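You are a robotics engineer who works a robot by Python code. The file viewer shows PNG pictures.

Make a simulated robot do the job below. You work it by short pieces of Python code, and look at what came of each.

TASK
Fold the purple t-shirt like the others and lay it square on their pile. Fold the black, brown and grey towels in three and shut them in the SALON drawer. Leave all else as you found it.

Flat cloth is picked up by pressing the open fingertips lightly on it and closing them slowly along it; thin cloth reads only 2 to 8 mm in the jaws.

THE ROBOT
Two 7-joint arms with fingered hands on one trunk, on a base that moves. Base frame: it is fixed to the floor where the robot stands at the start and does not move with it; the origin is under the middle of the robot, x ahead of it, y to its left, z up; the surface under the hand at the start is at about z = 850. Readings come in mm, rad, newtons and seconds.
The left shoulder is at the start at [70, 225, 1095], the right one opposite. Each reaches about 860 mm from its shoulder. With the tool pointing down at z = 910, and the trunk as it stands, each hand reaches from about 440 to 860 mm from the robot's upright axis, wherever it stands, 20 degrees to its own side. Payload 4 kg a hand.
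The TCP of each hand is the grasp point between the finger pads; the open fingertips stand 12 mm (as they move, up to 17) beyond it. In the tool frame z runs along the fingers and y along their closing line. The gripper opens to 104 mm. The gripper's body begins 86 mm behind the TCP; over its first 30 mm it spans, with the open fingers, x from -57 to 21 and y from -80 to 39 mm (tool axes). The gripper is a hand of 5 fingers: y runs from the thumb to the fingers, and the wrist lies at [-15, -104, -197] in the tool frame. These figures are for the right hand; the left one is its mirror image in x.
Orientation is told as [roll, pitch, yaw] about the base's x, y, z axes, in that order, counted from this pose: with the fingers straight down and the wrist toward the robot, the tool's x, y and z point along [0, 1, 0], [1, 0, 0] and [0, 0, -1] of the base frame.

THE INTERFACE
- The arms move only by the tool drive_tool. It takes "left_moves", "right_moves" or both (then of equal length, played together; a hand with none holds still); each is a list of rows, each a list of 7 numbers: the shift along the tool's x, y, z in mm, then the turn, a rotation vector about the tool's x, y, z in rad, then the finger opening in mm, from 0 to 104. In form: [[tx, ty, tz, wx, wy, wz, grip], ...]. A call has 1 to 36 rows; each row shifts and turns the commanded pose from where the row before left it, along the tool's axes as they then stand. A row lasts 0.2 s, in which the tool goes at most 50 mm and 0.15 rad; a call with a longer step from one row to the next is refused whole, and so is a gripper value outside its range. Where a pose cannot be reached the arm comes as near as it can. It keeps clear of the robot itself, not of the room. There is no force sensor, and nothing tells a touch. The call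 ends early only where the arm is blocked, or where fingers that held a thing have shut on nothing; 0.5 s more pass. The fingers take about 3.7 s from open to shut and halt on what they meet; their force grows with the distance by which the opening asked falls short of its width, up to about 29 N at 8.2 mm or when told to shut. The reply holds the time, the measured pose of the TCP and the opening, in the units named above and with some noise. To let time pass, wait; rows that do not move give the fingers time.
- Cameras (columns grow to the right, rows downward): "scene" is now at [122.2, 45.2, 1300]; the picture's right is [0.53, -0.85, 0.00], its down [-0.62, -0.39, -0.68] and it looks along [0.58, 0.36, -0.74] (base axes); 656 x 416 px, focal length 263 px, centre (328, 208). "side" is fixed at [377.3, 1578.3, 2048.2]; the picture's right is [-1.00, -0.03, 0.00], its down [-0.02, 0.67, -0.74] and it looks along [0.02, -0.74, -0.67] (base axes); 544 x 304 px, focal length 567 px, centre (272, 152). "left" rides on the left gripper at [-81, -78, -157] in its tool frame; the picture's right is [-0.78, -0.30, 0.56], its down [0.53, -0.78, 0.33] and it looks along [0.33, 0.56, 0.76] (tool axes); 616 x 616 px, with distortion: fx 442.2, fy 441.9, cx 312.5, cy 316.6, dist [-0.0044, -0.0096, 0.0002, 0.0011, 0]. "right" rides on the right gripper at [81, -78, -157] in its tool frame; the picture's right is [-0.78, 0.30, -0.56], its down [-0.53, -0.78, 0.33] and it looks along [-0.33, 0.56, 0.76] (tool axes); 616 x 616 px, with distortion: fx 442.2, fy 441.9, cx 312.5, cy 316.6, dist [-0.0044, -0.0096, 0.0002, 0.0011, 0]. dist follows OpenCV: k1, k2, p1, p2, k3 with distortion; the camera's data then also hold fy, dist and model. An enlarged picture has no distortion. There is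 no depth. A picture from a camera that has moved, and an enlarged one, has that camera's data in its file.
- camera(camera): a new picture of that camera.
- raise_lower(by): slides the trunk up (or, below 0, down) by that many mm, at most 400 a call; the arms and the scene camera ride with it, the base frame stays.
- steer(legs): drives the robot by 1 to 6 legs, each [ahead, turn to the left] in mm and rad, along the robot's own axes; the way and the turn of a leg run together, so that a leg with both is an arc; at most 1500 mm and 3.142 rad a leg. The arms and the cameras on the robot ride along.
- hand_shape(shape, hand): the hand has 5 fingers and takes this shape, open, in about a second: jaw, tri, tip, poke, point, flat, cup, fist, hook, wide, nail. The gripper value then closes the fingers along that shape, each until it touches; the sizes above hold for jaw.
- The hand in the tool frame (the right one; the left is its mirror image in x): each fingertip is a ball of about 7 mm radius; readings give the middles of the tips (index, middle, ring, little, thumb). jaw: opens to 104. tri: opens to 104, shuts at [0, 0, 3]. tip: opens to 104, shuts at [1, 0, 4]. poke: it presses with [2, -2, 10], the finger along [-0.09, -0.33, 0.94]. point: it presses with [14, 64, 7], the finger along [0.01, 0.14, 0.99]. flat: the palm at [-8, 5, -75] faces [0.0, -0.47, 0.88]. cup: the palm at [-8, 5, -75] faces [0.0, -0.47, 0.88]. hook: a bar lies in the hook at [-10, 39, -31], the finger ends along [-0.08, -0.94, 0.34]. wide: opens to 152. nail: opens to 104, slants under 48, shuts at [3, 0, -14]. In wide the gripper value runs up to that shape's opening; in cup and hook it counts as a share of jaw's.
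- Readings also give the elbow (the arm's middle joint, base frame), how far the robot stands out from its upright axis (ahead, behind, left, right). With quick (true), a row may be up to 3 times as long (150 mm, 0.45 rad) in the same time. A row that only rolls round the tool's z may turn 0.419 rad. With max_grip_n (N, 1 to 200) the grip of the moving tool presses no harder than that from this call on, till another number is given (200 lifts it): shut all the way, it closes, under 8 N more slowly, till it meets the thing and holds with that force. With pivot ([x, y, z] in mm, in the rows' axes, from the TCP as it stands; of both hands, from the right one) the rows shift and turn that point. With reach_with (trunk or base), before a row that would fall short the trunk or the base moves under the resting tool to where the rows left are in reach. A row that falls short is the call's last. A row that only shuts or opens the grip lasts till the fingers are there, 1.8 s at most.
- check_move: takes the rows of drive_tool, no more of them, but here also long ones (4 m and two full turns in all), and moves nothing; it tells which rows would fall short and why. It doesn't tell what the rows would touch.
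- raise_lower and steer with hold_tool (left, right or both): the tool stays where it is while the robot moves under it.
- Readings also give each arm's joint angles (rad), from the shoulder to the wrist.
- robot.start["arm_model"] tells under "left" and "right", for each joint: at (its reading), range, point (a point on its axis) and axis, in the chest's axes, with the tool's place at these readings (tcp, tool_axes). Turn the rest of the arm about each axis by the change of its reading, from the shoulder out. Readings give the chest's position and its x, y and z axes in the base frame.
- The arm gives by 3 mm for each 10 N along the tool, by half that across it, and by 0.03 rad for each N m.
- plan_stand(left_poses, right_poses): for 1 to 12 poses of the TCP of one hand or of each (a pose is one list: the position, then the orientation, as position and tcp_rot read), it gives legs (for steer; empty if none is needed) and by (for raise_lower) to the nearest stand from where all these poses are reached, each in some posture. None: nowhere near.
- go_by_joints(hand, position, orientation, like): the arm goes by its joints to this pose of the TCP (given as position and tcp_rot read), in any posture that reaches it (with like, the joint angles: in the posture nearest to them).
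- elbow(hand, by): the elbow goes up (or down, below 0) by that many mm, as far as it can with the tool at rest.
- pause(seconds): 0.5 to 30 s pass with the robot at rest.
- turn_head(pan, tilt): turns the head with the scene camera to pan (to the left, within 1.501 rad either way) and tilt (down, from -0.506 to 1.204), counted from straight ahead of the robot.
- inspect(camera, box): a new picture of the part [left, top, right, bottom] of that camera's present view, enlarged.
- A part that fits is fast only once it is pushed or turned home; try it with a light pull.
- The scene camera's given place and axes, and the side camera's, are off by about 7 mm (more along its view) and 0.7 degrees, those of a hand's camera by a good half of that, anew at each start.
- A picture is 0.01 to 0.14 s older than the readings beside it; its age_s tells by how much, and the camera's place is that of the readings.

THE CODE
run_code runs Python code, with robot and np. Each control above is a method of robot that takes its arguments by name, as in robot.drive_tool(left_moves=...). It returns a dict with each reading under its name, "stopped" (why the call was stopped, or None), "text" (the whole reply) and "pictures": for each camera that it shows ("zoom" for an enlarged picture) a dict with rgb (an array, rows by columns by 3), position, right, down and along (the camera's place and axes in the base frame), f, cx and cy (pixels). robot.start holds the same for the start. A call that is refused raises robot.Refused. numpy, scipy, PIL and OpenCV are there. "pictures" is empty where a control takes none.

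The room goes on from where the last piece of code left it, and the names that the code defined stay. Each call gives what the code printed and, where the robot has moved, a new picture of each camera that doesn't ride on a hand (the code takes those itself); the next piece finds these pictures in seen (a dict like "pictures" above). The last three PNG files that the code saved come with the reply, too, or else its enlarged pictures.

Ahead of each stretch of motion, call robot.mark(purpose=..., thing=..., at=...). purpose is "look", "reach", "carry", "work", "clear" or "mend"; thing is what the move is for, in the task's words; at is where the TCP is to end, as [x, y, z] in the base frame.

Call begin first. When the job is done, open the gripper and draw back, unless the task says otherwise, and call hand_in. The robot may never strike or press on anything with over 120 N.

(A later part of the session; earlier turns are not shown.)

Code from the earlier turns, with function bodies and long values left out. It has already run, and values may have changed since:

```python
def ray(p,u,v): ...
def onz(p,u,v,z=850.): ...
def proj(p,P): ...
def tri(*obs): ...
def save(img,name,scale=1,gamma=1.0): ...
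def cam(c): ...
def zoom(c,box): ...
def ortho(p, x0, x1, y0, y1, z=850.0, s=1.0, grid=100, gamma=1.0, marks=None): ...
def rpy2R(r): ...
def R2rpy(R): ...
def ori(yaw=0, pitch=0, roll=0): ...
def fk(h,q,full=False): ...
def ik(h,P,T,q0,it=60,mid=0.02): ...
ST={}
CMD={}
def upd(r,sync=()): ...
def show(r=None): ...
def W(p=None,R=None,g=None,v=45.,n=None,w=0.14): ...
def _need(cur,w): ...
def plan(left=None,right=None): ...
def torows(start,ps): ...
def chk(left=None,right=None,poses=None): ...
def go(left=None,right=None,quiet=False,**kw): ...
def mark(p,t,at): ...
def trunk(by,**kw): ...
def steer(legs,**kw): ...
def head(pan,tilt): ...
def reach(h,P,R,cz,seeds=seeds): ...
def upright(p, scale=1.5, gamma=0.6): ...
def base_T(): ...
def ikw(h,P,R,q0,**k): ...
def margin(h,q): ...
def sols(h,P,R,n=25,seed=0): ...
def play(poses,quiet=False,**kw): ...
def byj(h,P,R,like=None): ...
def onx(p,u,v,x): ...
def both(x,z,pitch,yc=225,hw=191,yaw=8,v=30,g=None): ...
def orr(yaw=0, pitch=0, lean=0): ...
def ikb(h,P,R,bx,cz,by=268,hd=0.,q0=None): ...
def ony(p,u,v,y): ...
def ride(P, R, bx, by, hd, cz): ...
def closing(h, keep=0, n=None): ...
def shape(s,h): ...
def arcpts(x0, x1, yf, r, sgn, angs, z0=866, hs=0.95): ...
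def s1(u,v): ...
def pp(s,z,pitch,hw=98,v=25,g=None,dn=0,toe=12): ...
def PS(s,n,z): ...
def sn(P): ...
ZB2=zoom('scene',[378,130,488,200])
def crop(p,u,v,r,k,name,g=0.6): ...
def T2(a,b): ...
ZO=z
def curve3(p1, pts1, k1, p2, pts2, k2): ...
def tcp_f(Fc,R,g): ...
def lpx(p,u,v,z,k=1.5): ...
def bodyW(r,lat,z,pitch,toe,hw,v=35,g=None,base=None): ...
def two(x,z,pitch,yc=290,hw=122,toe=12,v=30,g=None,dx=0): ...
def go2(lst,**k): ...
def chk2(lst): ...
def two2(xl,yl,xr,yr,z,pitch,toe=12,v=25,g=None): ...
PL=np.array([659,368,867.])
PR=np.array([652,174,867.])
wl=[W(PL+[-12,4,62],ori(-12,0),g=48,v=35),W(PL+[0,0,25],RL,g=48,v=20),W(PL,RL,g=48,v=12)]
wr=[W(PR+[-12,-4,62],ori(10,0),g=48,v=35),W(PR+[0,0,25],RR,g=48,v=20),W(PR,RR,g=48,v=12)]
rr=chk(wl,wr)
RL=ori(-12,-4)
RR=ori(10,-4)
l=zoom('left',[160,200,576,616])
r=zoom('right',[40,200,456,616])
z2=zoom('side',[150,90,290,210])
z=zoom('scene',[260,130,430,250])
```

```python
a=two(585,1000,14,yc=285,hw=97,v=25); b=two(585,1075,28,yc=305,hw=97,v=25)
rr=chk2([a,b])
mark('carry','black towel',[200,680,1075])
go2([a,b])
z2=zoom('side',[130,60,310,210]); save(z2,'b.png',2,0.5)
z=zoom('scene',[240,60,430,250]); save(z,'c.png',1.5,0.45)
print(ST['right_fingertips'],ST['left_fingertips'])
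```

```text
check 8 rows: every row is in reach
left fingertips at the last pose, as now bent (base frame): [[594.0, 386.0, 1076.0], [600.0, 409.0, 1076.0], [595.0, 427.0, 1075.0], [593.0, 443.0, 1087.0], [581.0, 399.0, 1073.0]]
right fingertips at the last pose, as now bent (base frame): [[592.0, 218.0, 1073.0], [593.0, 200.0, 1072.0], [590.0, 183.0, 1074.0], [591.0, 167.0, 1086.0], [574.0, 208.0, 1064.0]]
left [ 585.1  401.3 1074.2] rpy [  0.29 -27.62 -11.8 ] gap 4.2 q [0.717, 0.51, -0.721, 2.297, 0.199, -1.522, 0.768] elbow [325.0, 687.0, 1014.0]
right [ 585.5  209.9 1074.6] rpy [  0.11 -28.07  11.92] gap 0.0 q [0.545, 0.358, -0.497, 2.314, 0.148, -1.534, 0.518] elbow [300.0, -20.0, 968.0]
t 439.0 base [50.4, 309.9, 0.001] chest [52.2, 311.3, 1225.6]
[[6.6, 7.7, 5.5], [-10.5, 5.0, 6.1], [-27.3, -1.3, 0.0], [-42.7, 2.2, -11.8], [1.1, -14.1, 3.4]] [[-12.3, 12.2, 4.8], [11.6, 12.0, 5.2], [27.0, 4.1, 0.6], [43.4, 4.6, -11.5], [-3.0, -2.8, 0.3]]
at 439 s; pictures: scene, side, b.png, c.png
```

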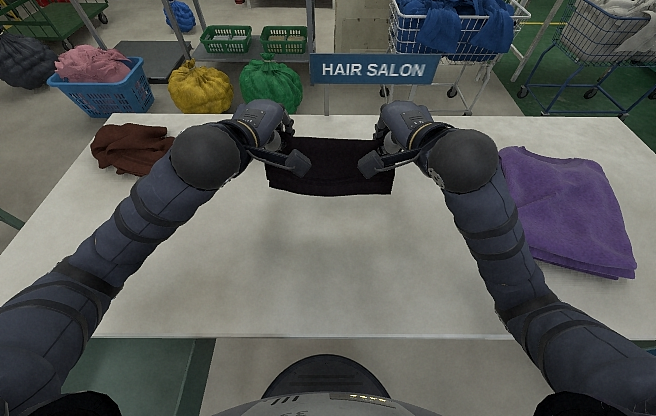

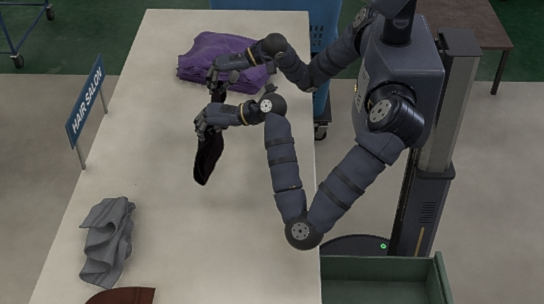

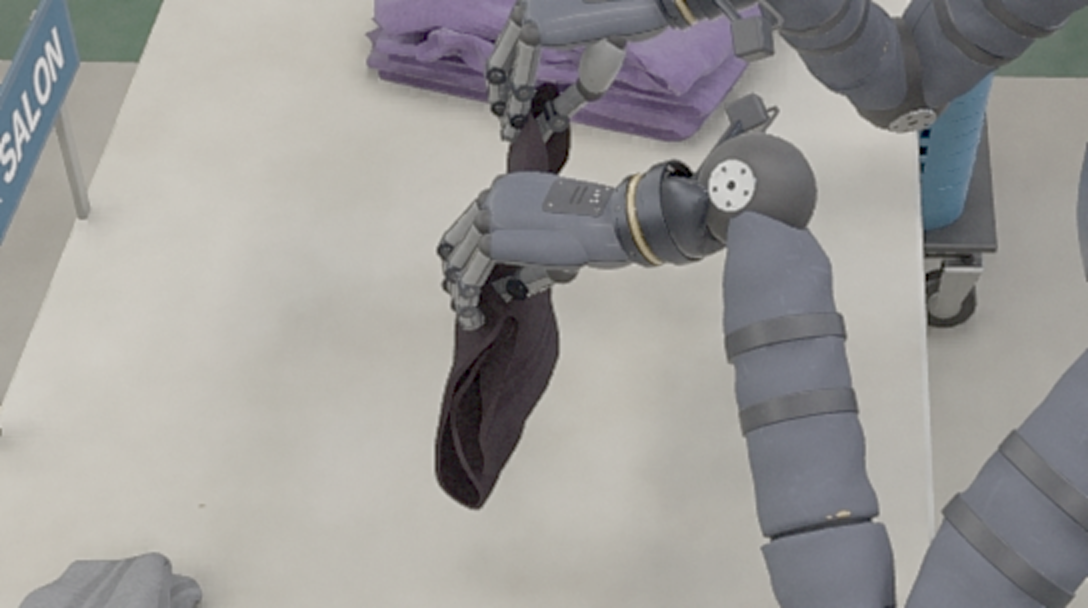

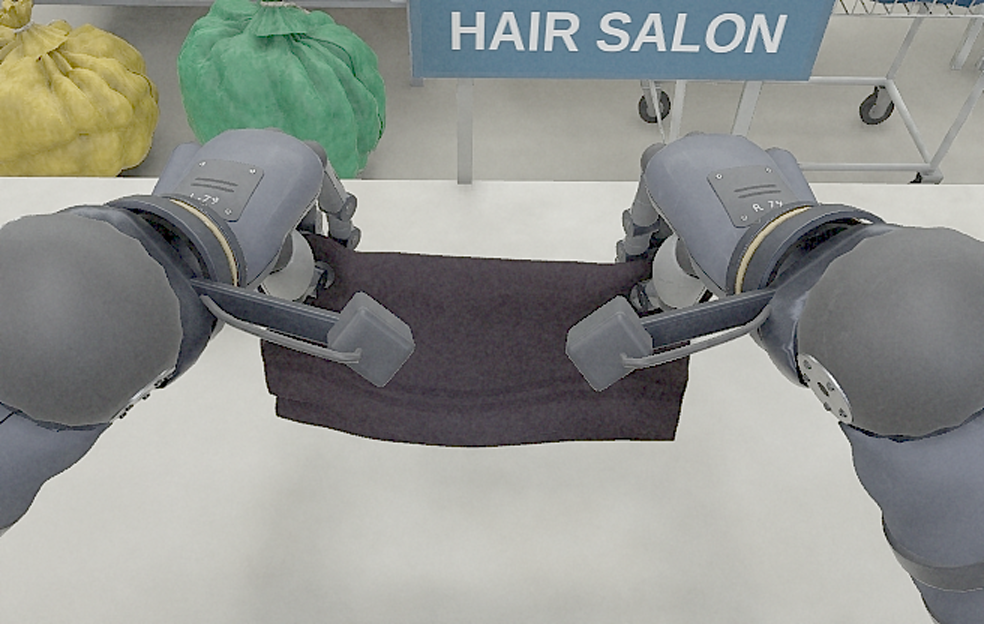

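```python
steer([[-330,-1.0],[-240,-0.25],[0,1.4]])
head(0.0,1.1)
print(ST['right_fingertips'],ST['left_fingertips'])
p=cam('scene'); save(p,'a.png',2,0.6); SD=p
```

```text
left [ 183.6  847.3 1073.8] rpy [  0.4  -27.9   -3.09] gap 1.1 q [0.712, 0.51, -0.721, 2.295, 0.192, -1.513, 0.768] elbow [-118.0, 1090.0, 1013.0]
right [ 212.7  657.7 1074.1] rpy [  0.11 -28.02  20.8 ] gap 0.0 q [0.543, 0.36, -0.494, 2.314, 0.152, -1.532, 0.518] elbow [-35.0, 387.0, 967.0]
t 448.7 base [-330.0, 676.6, 0.15] chest [-330.0, 676.6, 1225.6]
[[7.6, 6.8, 6.2], [-12.1, 3.2, 6.0], [-27.1, -3.3, -0.7], [-42.7, 2.2, -11.8], [1.9, -12.9, 3.5]] [[-10.3, 11.7, 5.2], [11.3, 12.1, 6.3], [28.7, 1.9, 0.5], [43.2, 3.5, -11.3], [0.2, -3.6, -0.6]]
at 450 s; pictures: scene, side, a.png
```

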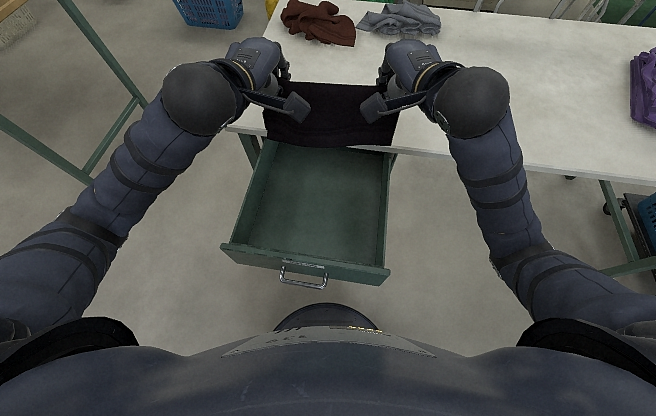

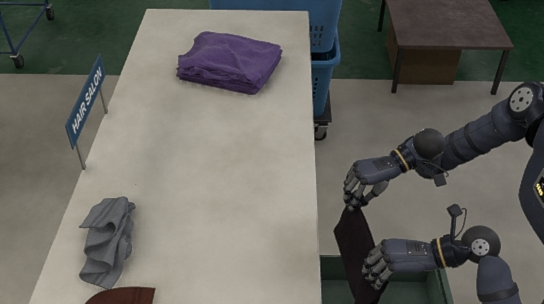

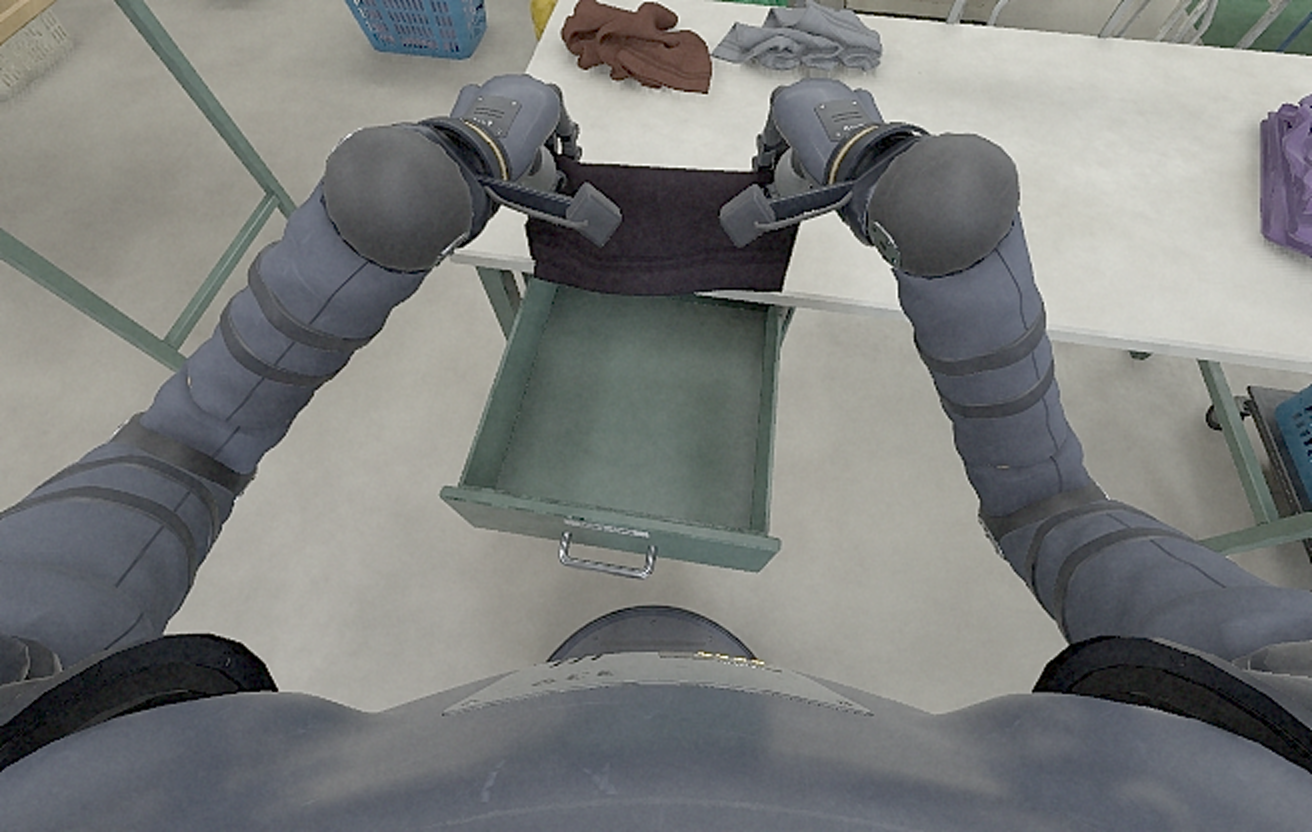

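```python
z=zoom('scene',[205,125,405,300]); save(z,'a.png',2,0.6); ZD2=z
save(ortho(z,-130,420,540,1010,z=692,s=1.5,grid=50,gamma=0.6),'b.png')
save(ortho(z,-130,420,540,1010,z=800,s=1.5,grid=50,gamma=0.6),'c.png')
```

```text
at 450 s; pictures: a.png, b.png, c.png
```

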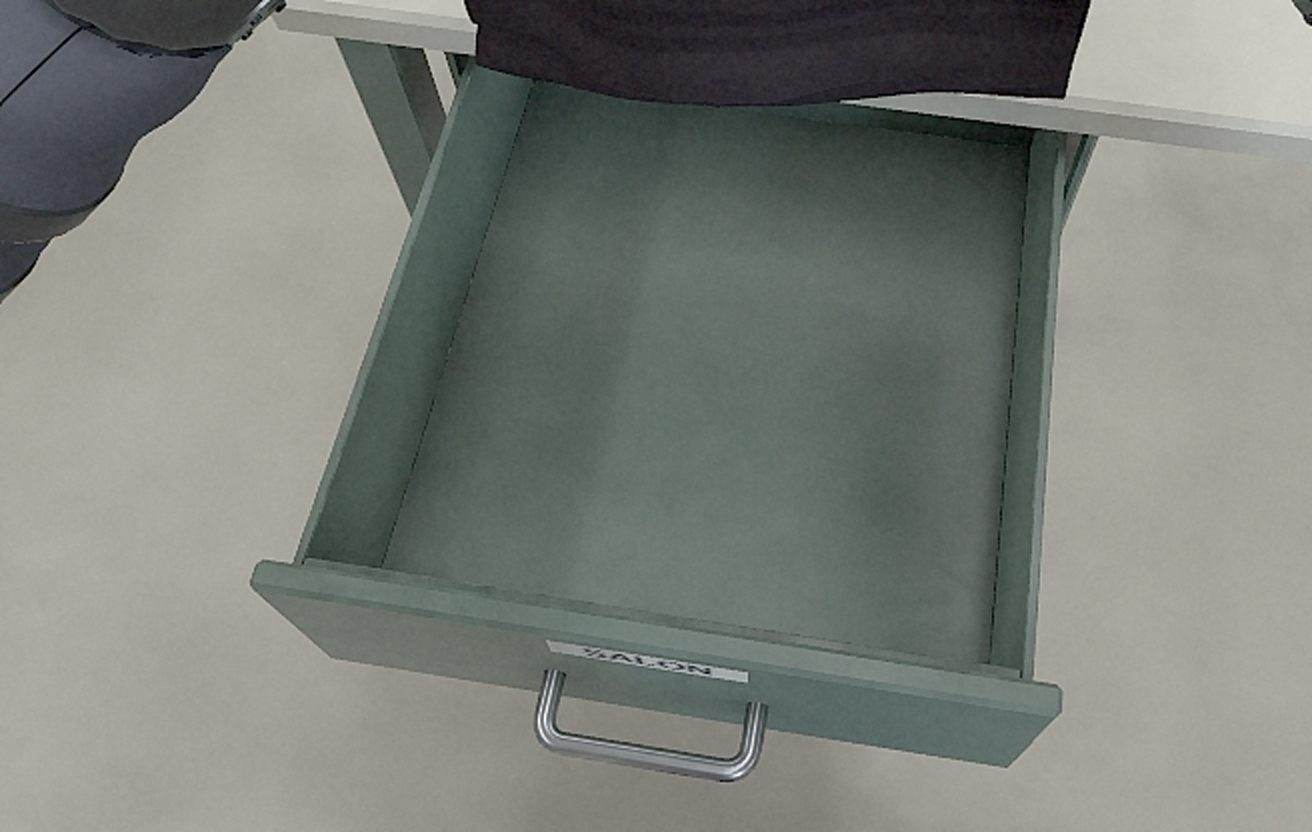

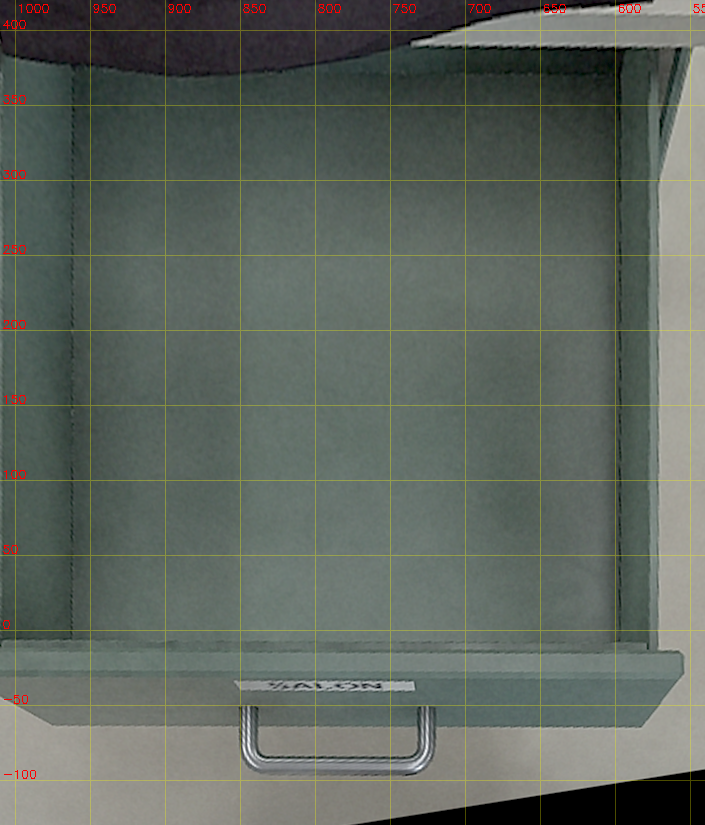

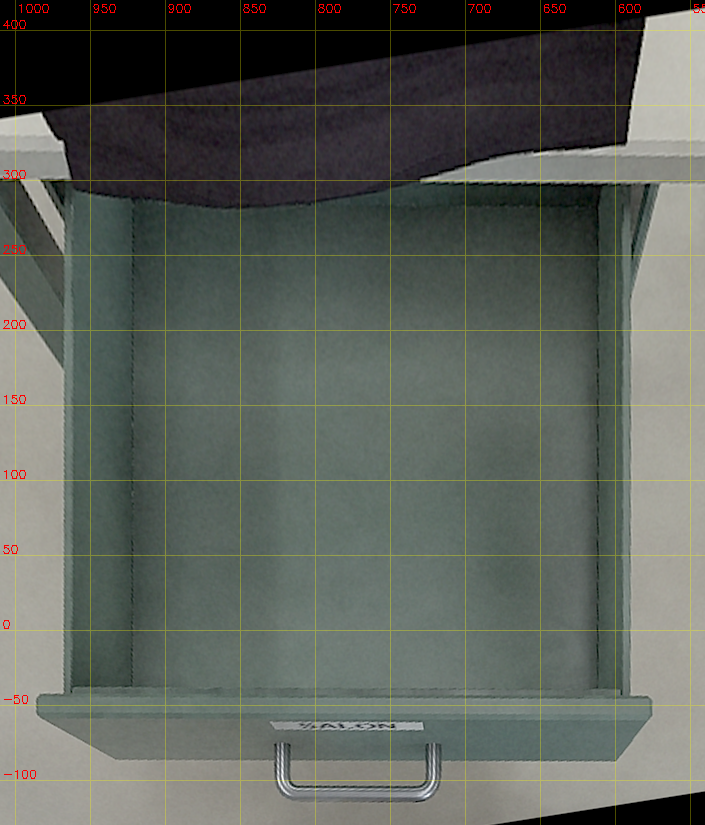

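```python
print(onx(ZO,350/2,231/2,-38),ony(ZO,350/2,231/2,962))
def dr(x,z,pitch,yc=778,hw=96,v=25,g=None):
    return W([x,yc+hw,z],ori(-12,pitch),v=v,g=g),W([x,yc-hw,z],ori(12,pitch),v=v,g=g)
path=[dr(110,1010,22,v=30),dr(58,890,10,v=25),dr(85,850,10,v=15),dr(160,785,14,v=20),dr(226,724,18,v=18)]
rr=chk2(path)
```

```text
[-38.   941.46 718.55] [-43.33 962.   689.  ]
check 25 rows: every row is in reach
left fingertips at the last pose, as now bent (base frame): [[237.0, 862.0, 723.0], [242.0, 883.0, 722.0], [234.0, 901.0, 725.0], [234.0, 916.0, 737.0], [224.0, 875.0, 723.0]]
right fingertips at the last pose, as now bent (base frame): [[233.0, 692.0, 721.0], [234.0, 672.0, 720.0], [229.0, 656.0, 724.0], [233.0, 641.0, 736.0], [215.0, 683.0, 717.0]]
at 450 s; pictures: scene, side
```

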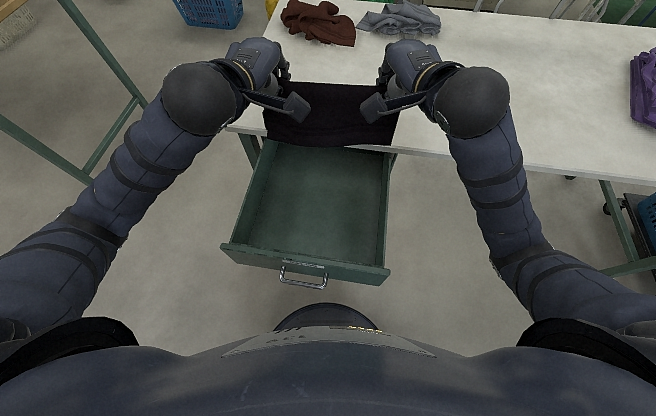

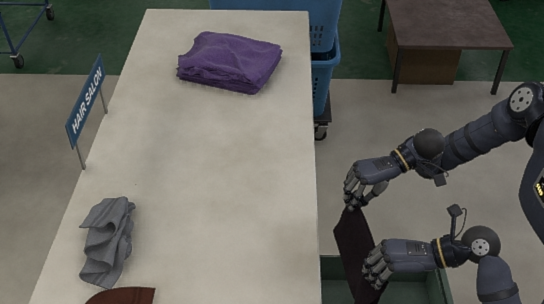

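```python
mark('carry','black towel',[226,682,724])
go2(path[:4])
z=zoom('scene',[205,110,425,300]); save(z,'a.png',2,0.55)
l=zoom('left',[160,200,616,616]); r=zoom('right',[0,200,456,616]); save(np.hstack([l['rgb'],r['rgb']]),'b.png',1.1,0.45)
```

```text
left [160.4 873.8 785.2] rpy [  0.   -13.92 -12.2 ] gap 0.9 q [0.29, 0.62, -0.82, 1.85, 0.141, -0.81, 0.649] elbow [-233.0, 1102.0, 964.0]
right [160.  682.5 785.3] rpy [ -0.23 -13.81  12.09] gap 0.0 q [0.178, 0.368, -0.834, 1.902, -0.304, -1.155, 0.935] elbow [-141.0, 373.0, 920.0]
t 454.5 base [-330.0, 676.6, 0.15] chest [-330.3, 677.1, 1225.6]
at 455 s; pictures: scene, side, a.png, b.png
```

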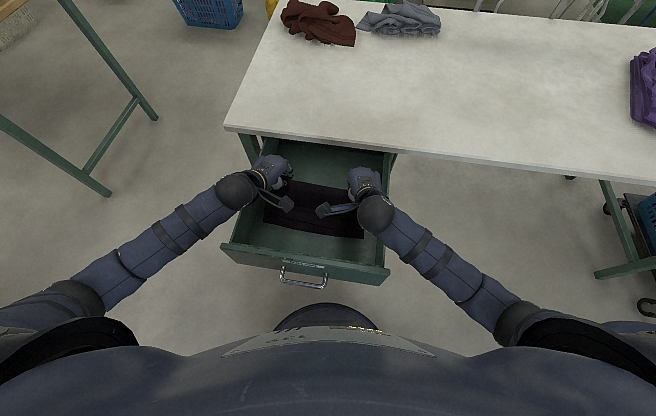

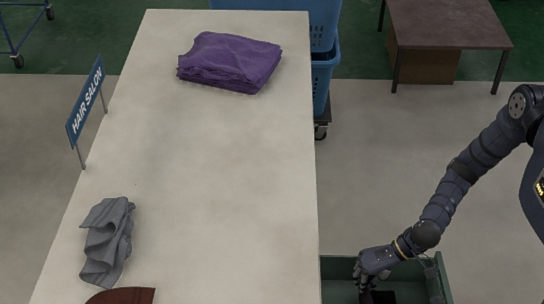

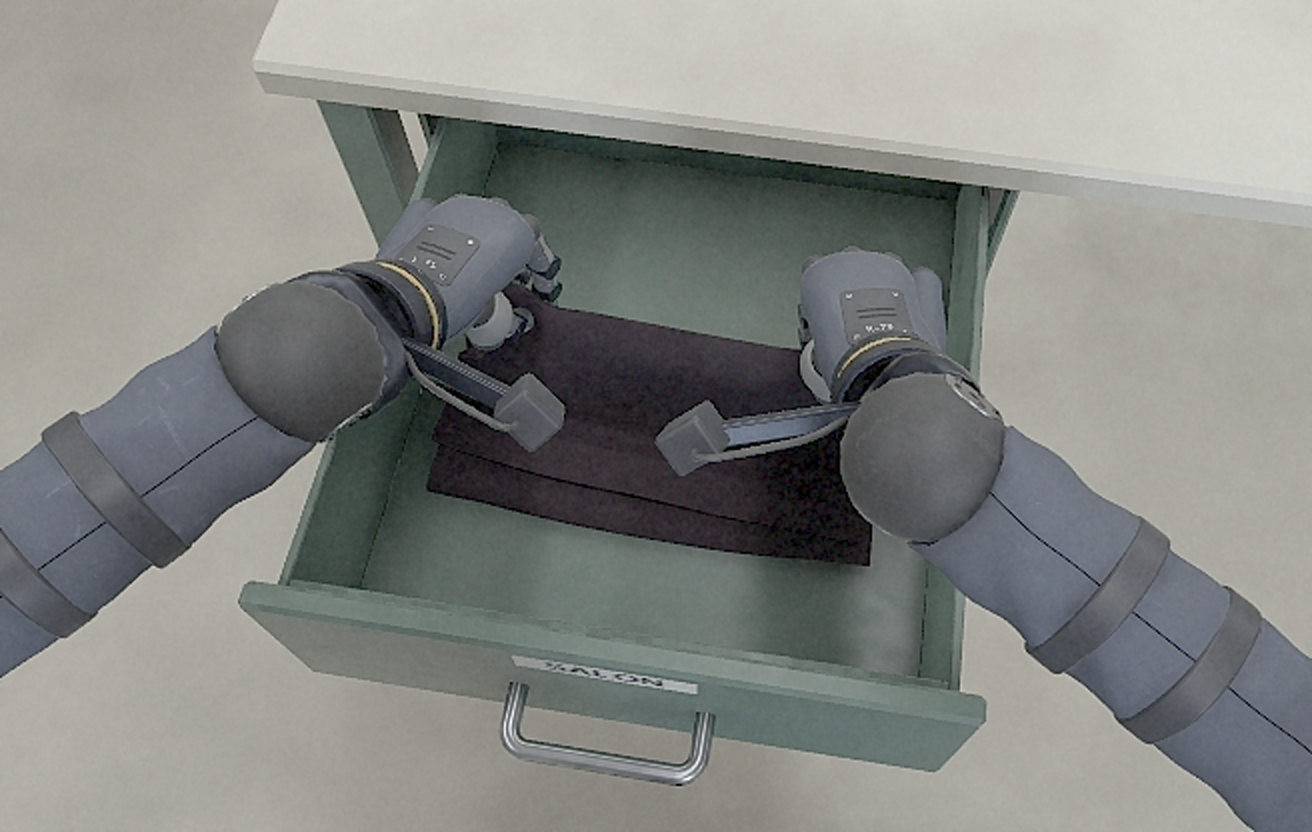

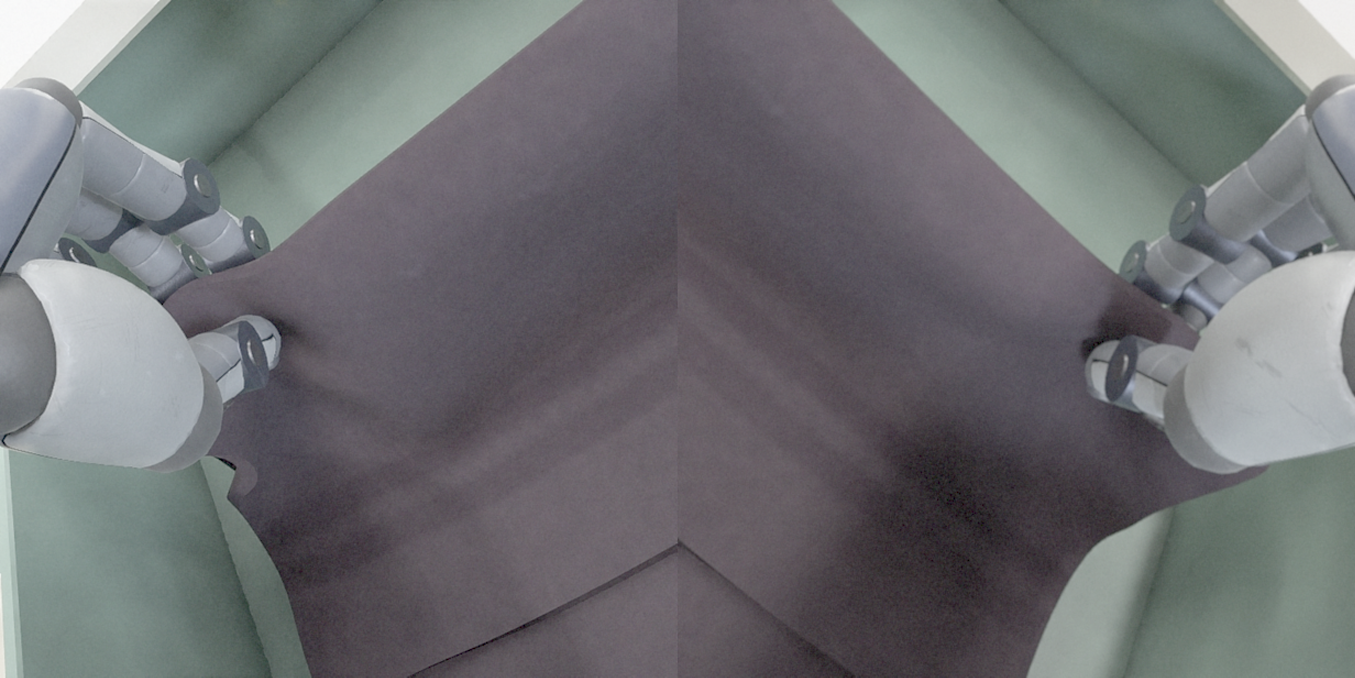

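```python
go2([dr(224,724,18,v=18)],quiet=True)
mark('clear','black towel',[150,660,980])
a=dr(232,729,16,g=34); a[0]['n']=6; a[1]['n']=6
go2([a,dr(232,765,18,v=14,g=36),dr(180,850,20,v=30,hw=98),dr(150,980,24,v=40,hw=125,g=38)])
z=zoom('scene',[225,125,405,280]); save(z,'a.png',2,0.5)
save(ortho(z,-130,420,540,1010,z=705,s=1.5,grid=50,gamma=0.5),'b.png')
```

```text
left [149.4 903.6 979.7] rpy [  0.23 -23.89 -12.09] gap 36.8 q [0.422, 0.855, -0.649, 2.293, 0.354, -1.042, 0.707] elbow [-228.0, 1165.0, 1026.0]
right [149.6 654.  979.9] rpy [  0.   -23.89  11.92] gap 36.6 q [0.318, 0.424, -0.74, 2.398, -0.204, -1.555, 0.777] elbow [-98.0, 361.0, 939.0]
t 459.9 base [-330.0, 676.6, 0.15] chest [-330.1, 677.3, 1225.7]
at 460 s; pictures: scene, side, a.png, b.png
```

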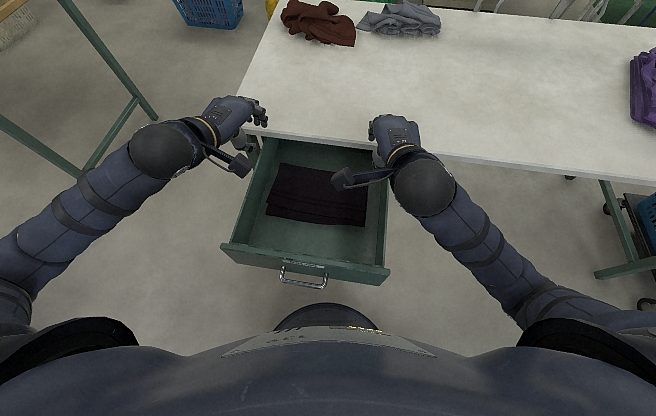

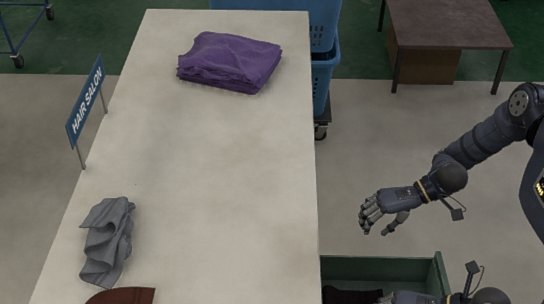

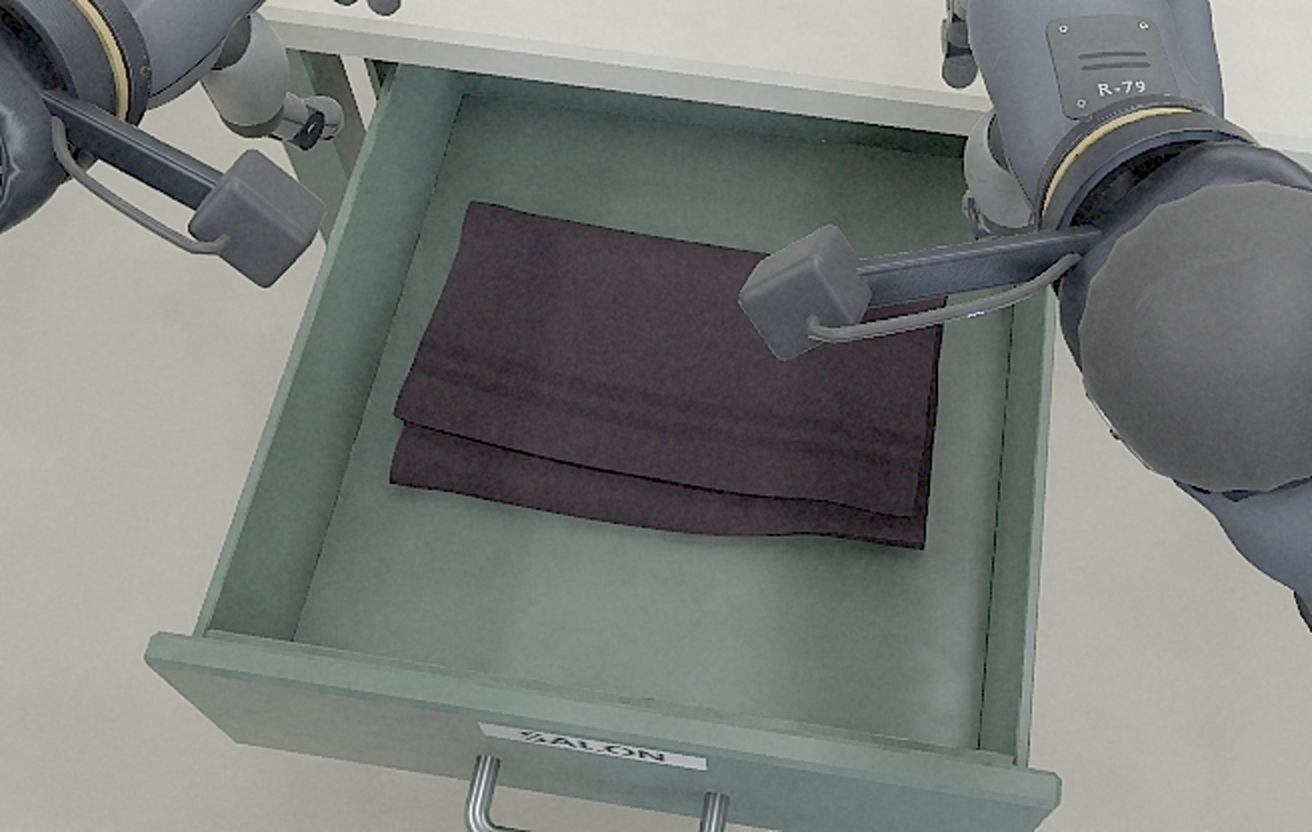

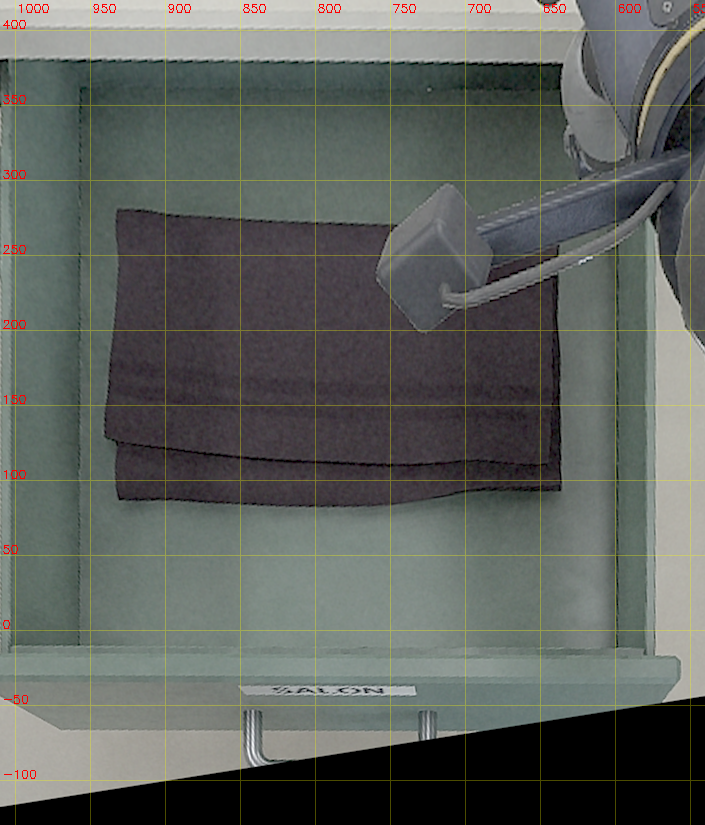

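```python
z=zoom('scene',[265,0,375,70]); save(z,'a.png',2,0.5); ZB3=z
save(np.hstack([ortho(ZB2,640,980,700,1090,z=858,s=1.7,grid=50,gamma=0.5),ortho(z,640,980,700,1090,z=858,s=1.7,grid=50,gamma=0.5)]),'b.png')
for bx_,by_,hd_ in ((110,395,0.6),(130,400,0.75),(140,420,0.8)):
    print(bx_,by_,hd_,ikb('right',[715,777,863],ori(45,2),bx_,1225,by_,hd_,q0=np.array([0.6,0.3,-0.5,1.4,0.3,-1.2,0.35])))
```

```text
110 395 0.6 (array([ 0.89, -0.02, -0.63,  0.95,  0.23, -1.08,  0.38]), array([ 504.,  413., 1029.]))
130 400 0.75 (array([ 0.73,  0.17, -0.55,  1.28,  0.2 , -1.22,  0.45]), array([534., 405., 992.]))
140 420 0.8 (array([ 0.63,  0.27, -0.5 ,  1.45,  0.21, -1.28,  0.48]), array([548., 404., 976.]))
at 460 s; pictures: a.png, b.png
```

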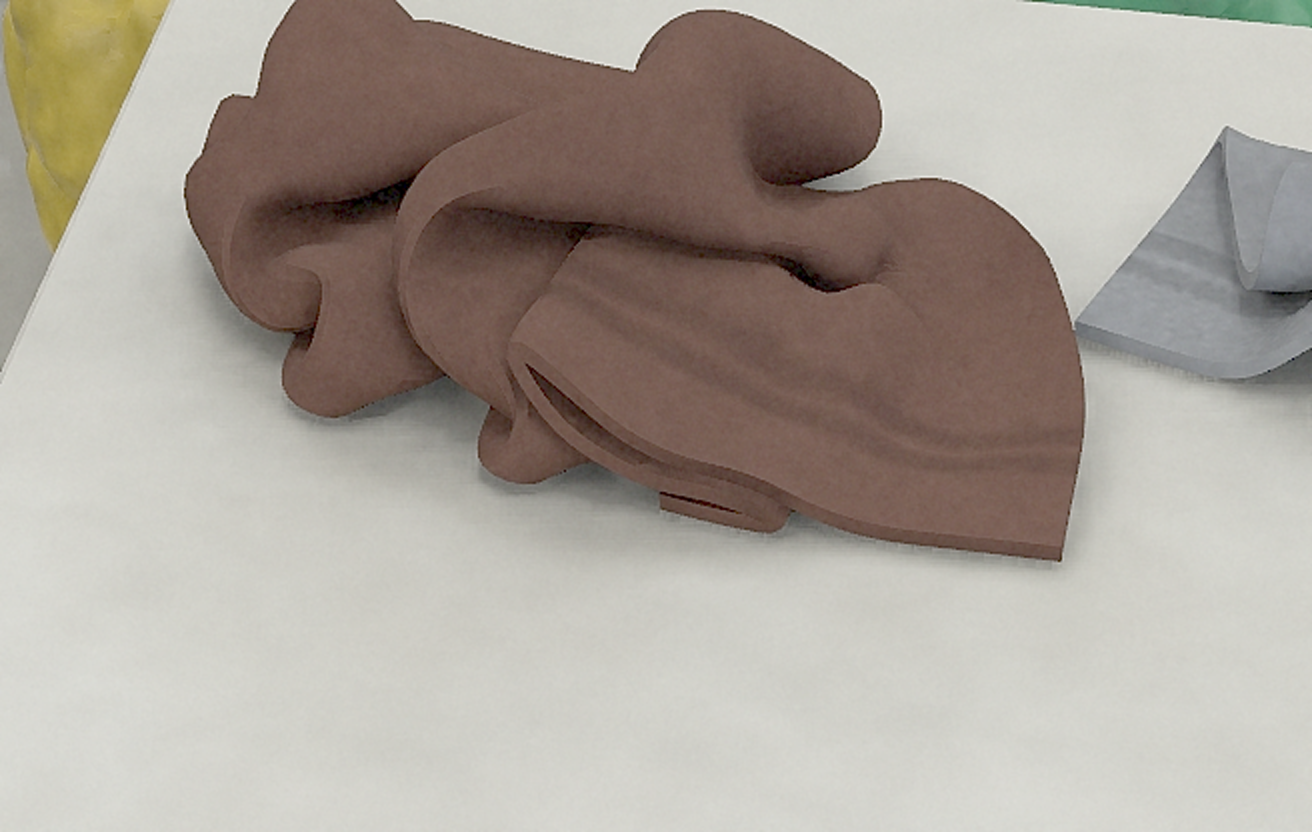

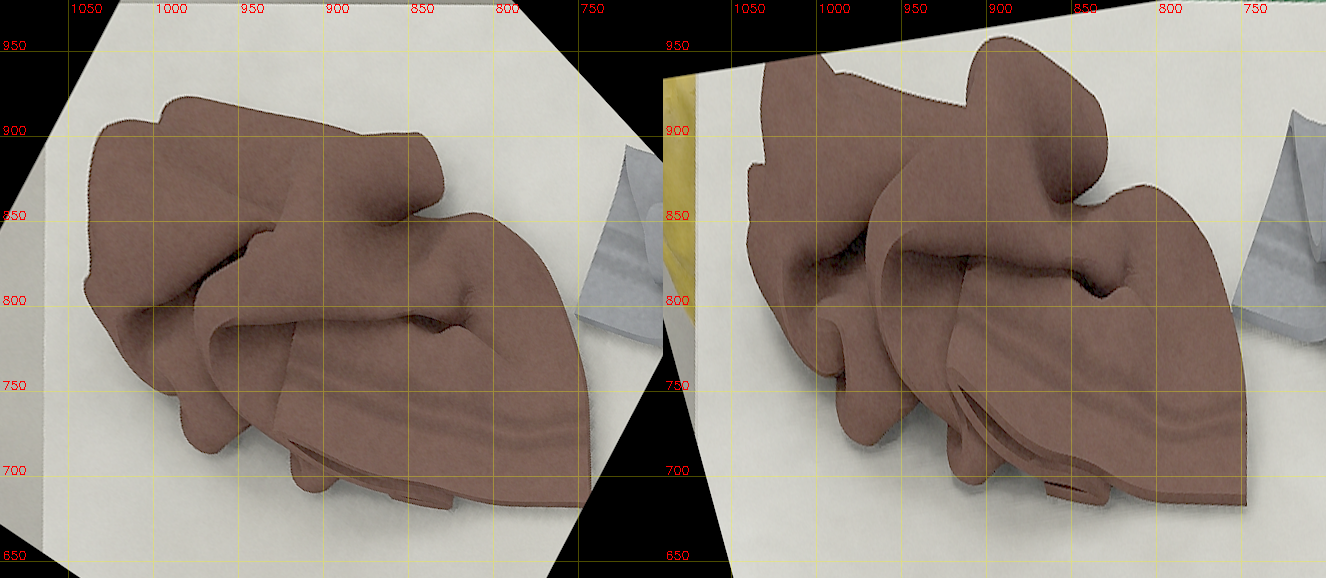

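```python
mark('reach','brown towel',[690,752,930])
steer([[0,-1.30],[205,0],[447,1.9]])
head(0.0,0.92)
E0=np.array([684,746,858.]); RA=ori(45,2); d45=np.array([0.7071,0.7071,0])
PA=E0+d45*38; PA[2]=864
ws=[W(PA-d45*25+[0,0,70],ori(45,10),g=35,v=40)]
rr=chk(None,ws+[W(PA,RA)])
if 'every row' in rr['text']:
    go(None,ws)
    Rb=cam('right'); save(Rb,'a.png',1.6,0.6)
```

```text
left [397.2 878.4 979.4] rpy [  0.11 -23.89  22.57] gap 36.8 q [0.422, 0.853, -0.649, 2.29, 0.356, -1.042, 0.705] elbow [-62.0, 878.0, 1026.0]
right [539.6 673.2 979.7] rpy [  0.   -23.89  46.58] gap 36.8 q [0.318, 0.422, -0.738, 2.396, -0.204, -1.553, 0.775] elbow [502.0, 291.0, 939.0]
t 469.7 base [129.5, 416.7, 0.766] chest [131.5, 419.0, 1225.7]
check 7 rows: every row is in reach
right fingertips at the last pose, as now bent (base frame): [[725.0, 796.0, 861.0], [737.0, 784.0, 861.0], [749.0, 772.0, 865.0], [760.0, 762.0, 877.0], [692.0, 754.0, 861.0]]
left [397.1 878.4 979.3] rpy [  0.11 -23.89  22.69] gap 36.8 q [0.422, 0.853, -0.649, 2.292, 0.356, -1.042, 0.705] elbow [-63.0, 878.0, 1026.0]
right [692.8 755.6 934.1] rpy [ 0.11 -9.8  45.21] gap 34.9 q [0.644, 0.354, -0.574, 1.705, 0.216, -1.354, 0.579] elbow [555.0, 368.0, 985.0]
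t 472.2 base [129.3, 416.5, 0.766] chest [131.5, 419.0, 1225.5]
at 472 s; pictures: scene, side, a.png
```

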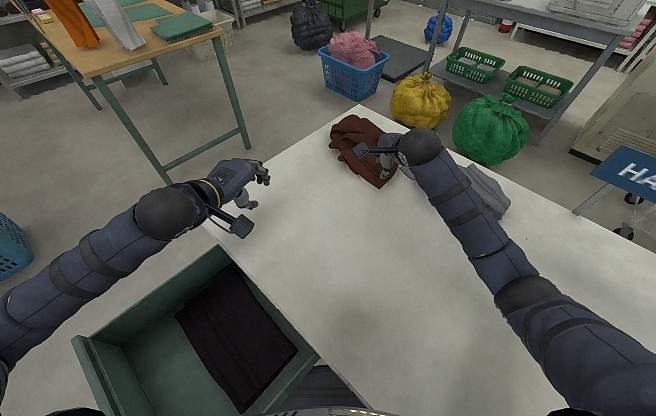

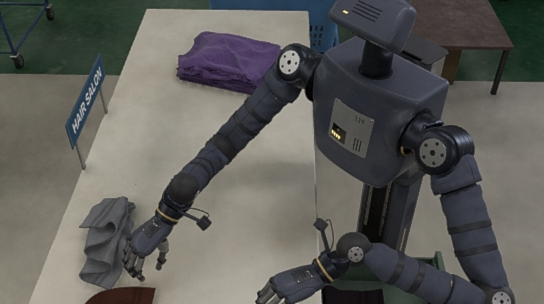

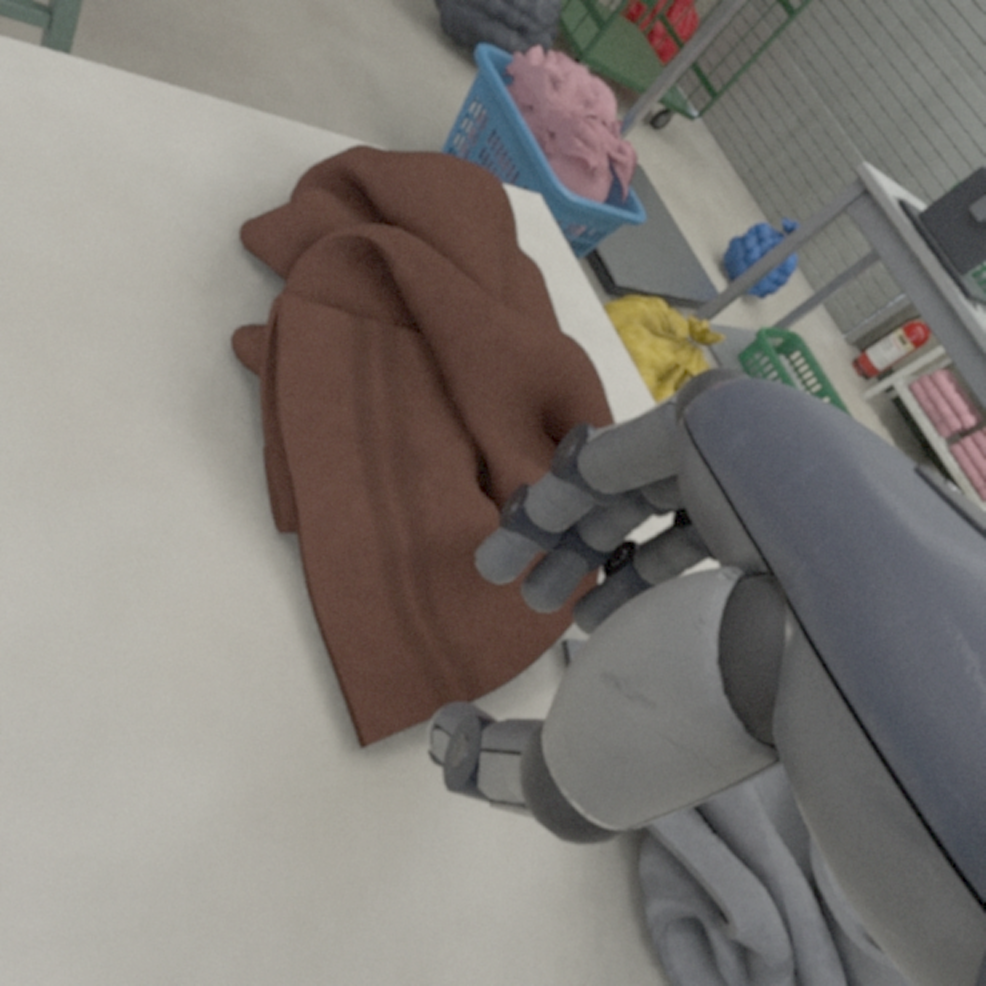

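```python
E0=onz(Rb,363/1.6,742/1.6,857); print(E0,onz(Rb,315/1.6,610/1.6,858),onz(Rb,470/1.6,700/1.6,858))
PA=E0+d45*(14+25.5); PA[2]=863.5
mark('reach','brown towel',PA)
go(None,[W(PA+[-3,-3,22],RA,g=36,v=25),W(PA,RA,g=36,v=10)],quiet=True); print(ST['right_position'])
zr=zoom('right',[130,280,430,580]); save(zr,'a.png',1.3,0.55)
go(None,closing('right',0))
print(ST['right_fingertips'])
zr=zoom('right',[130,280,430,580]); save(zr,'r.png',1.3,0.55)
```

```text
[689.71 745.86 857.  ] [689.54 793.72 858.  ] [737.87 744.51 858.  ]
[717.2, 773.8, 865.8]
left [396.6 878.1 979.6] rpy [  0.11 -23.89  22.69] gap 36.8 q [0.422, 0.853, -0.649, 2.29, 0.356, -1.042, 0.705] elbow [-63.0, 877.0, 1026.0]
right [717.6 774.3 865.5] rpy [-0.17 -2.29 45.32] gap 0.0 q [0.7, 0.281, -0.595, 1.381, 0.267, -1.236, 0.499] elbow [551.0, 397.0, 991.0]
t 477.2 base [129.4, 416.5, 0.767] chest [131.0, 418.5, 1225.5]
[[6.9, 5.4, 4.4], [-11.1, 2.0, 4.1], [-28.2, -0.1, 0.1], [-41.9, 1.3, -11.5], [-0.9, -2.7, 2.9]]
at 477 s; pictures: scene, side, a.png, r.png
```

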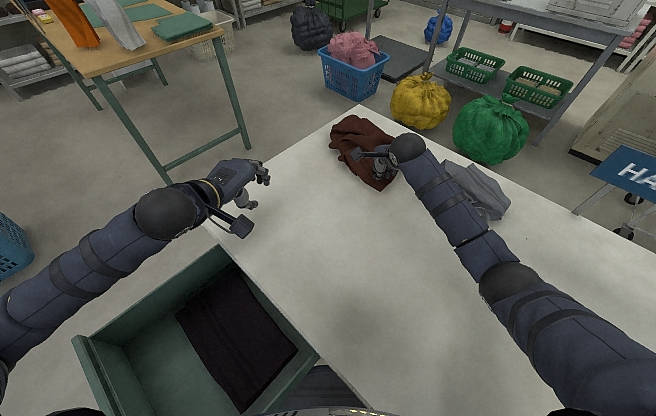

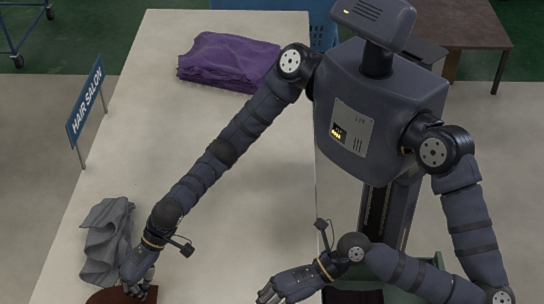

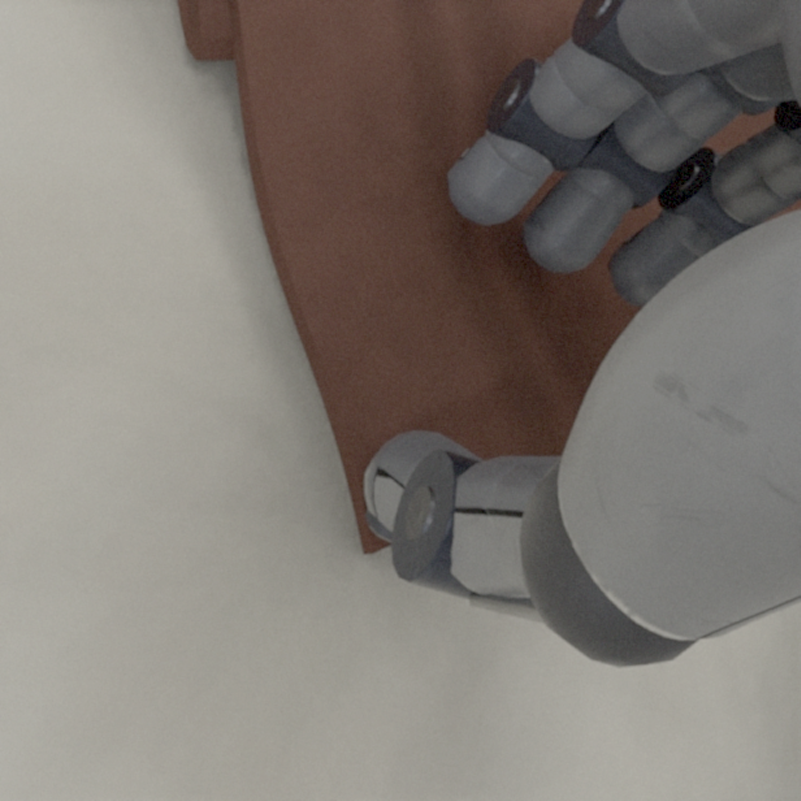

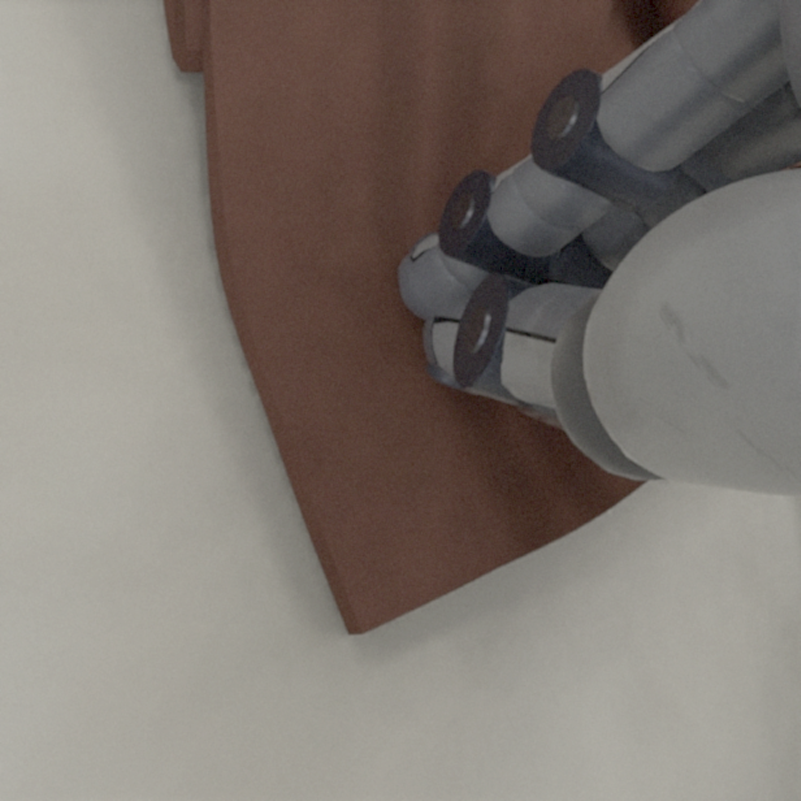

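```python
E0=onz(zr,356/1.3,632/1.3,857); print(E0)
RA=ori(45,6); PA=E0+d45*(14+29.5); PA[2]=863
mark('mend','brown towel',PA)
go(None,[W(CMD['right'][0]+[0,0,14],ori(45,4),g=12,n=2),W(PA+[0,0,16],RA,g=44,n=6),W(PA,RA,g=44,v=8)],quiet=True); print(ST['right_position'],ST['right_finger_gap'],ST['right_tcp_rot'])
zr=zoom('right',[130,280,430,580]); save(zr,'a.png',1.3,0.55)
go(None,[W(PA+[0,0,-1],RA,g=22,n=5)],quiet=True); print(ST['right_position'],ST['right_finger_gap'])
zr=zoom('right',[130,280,430,580]); save(zr,'r.png',1.3,0.55)
```

```text
[683.43 737.55 857.  ]
[713.3, 768.7, 867.5] 41.9 [0.004, -0.103, 0.791]
[713.9, 769.0, 863.1] 18.9
at 482 s; pictures: scene, side, a.png, r.png
```

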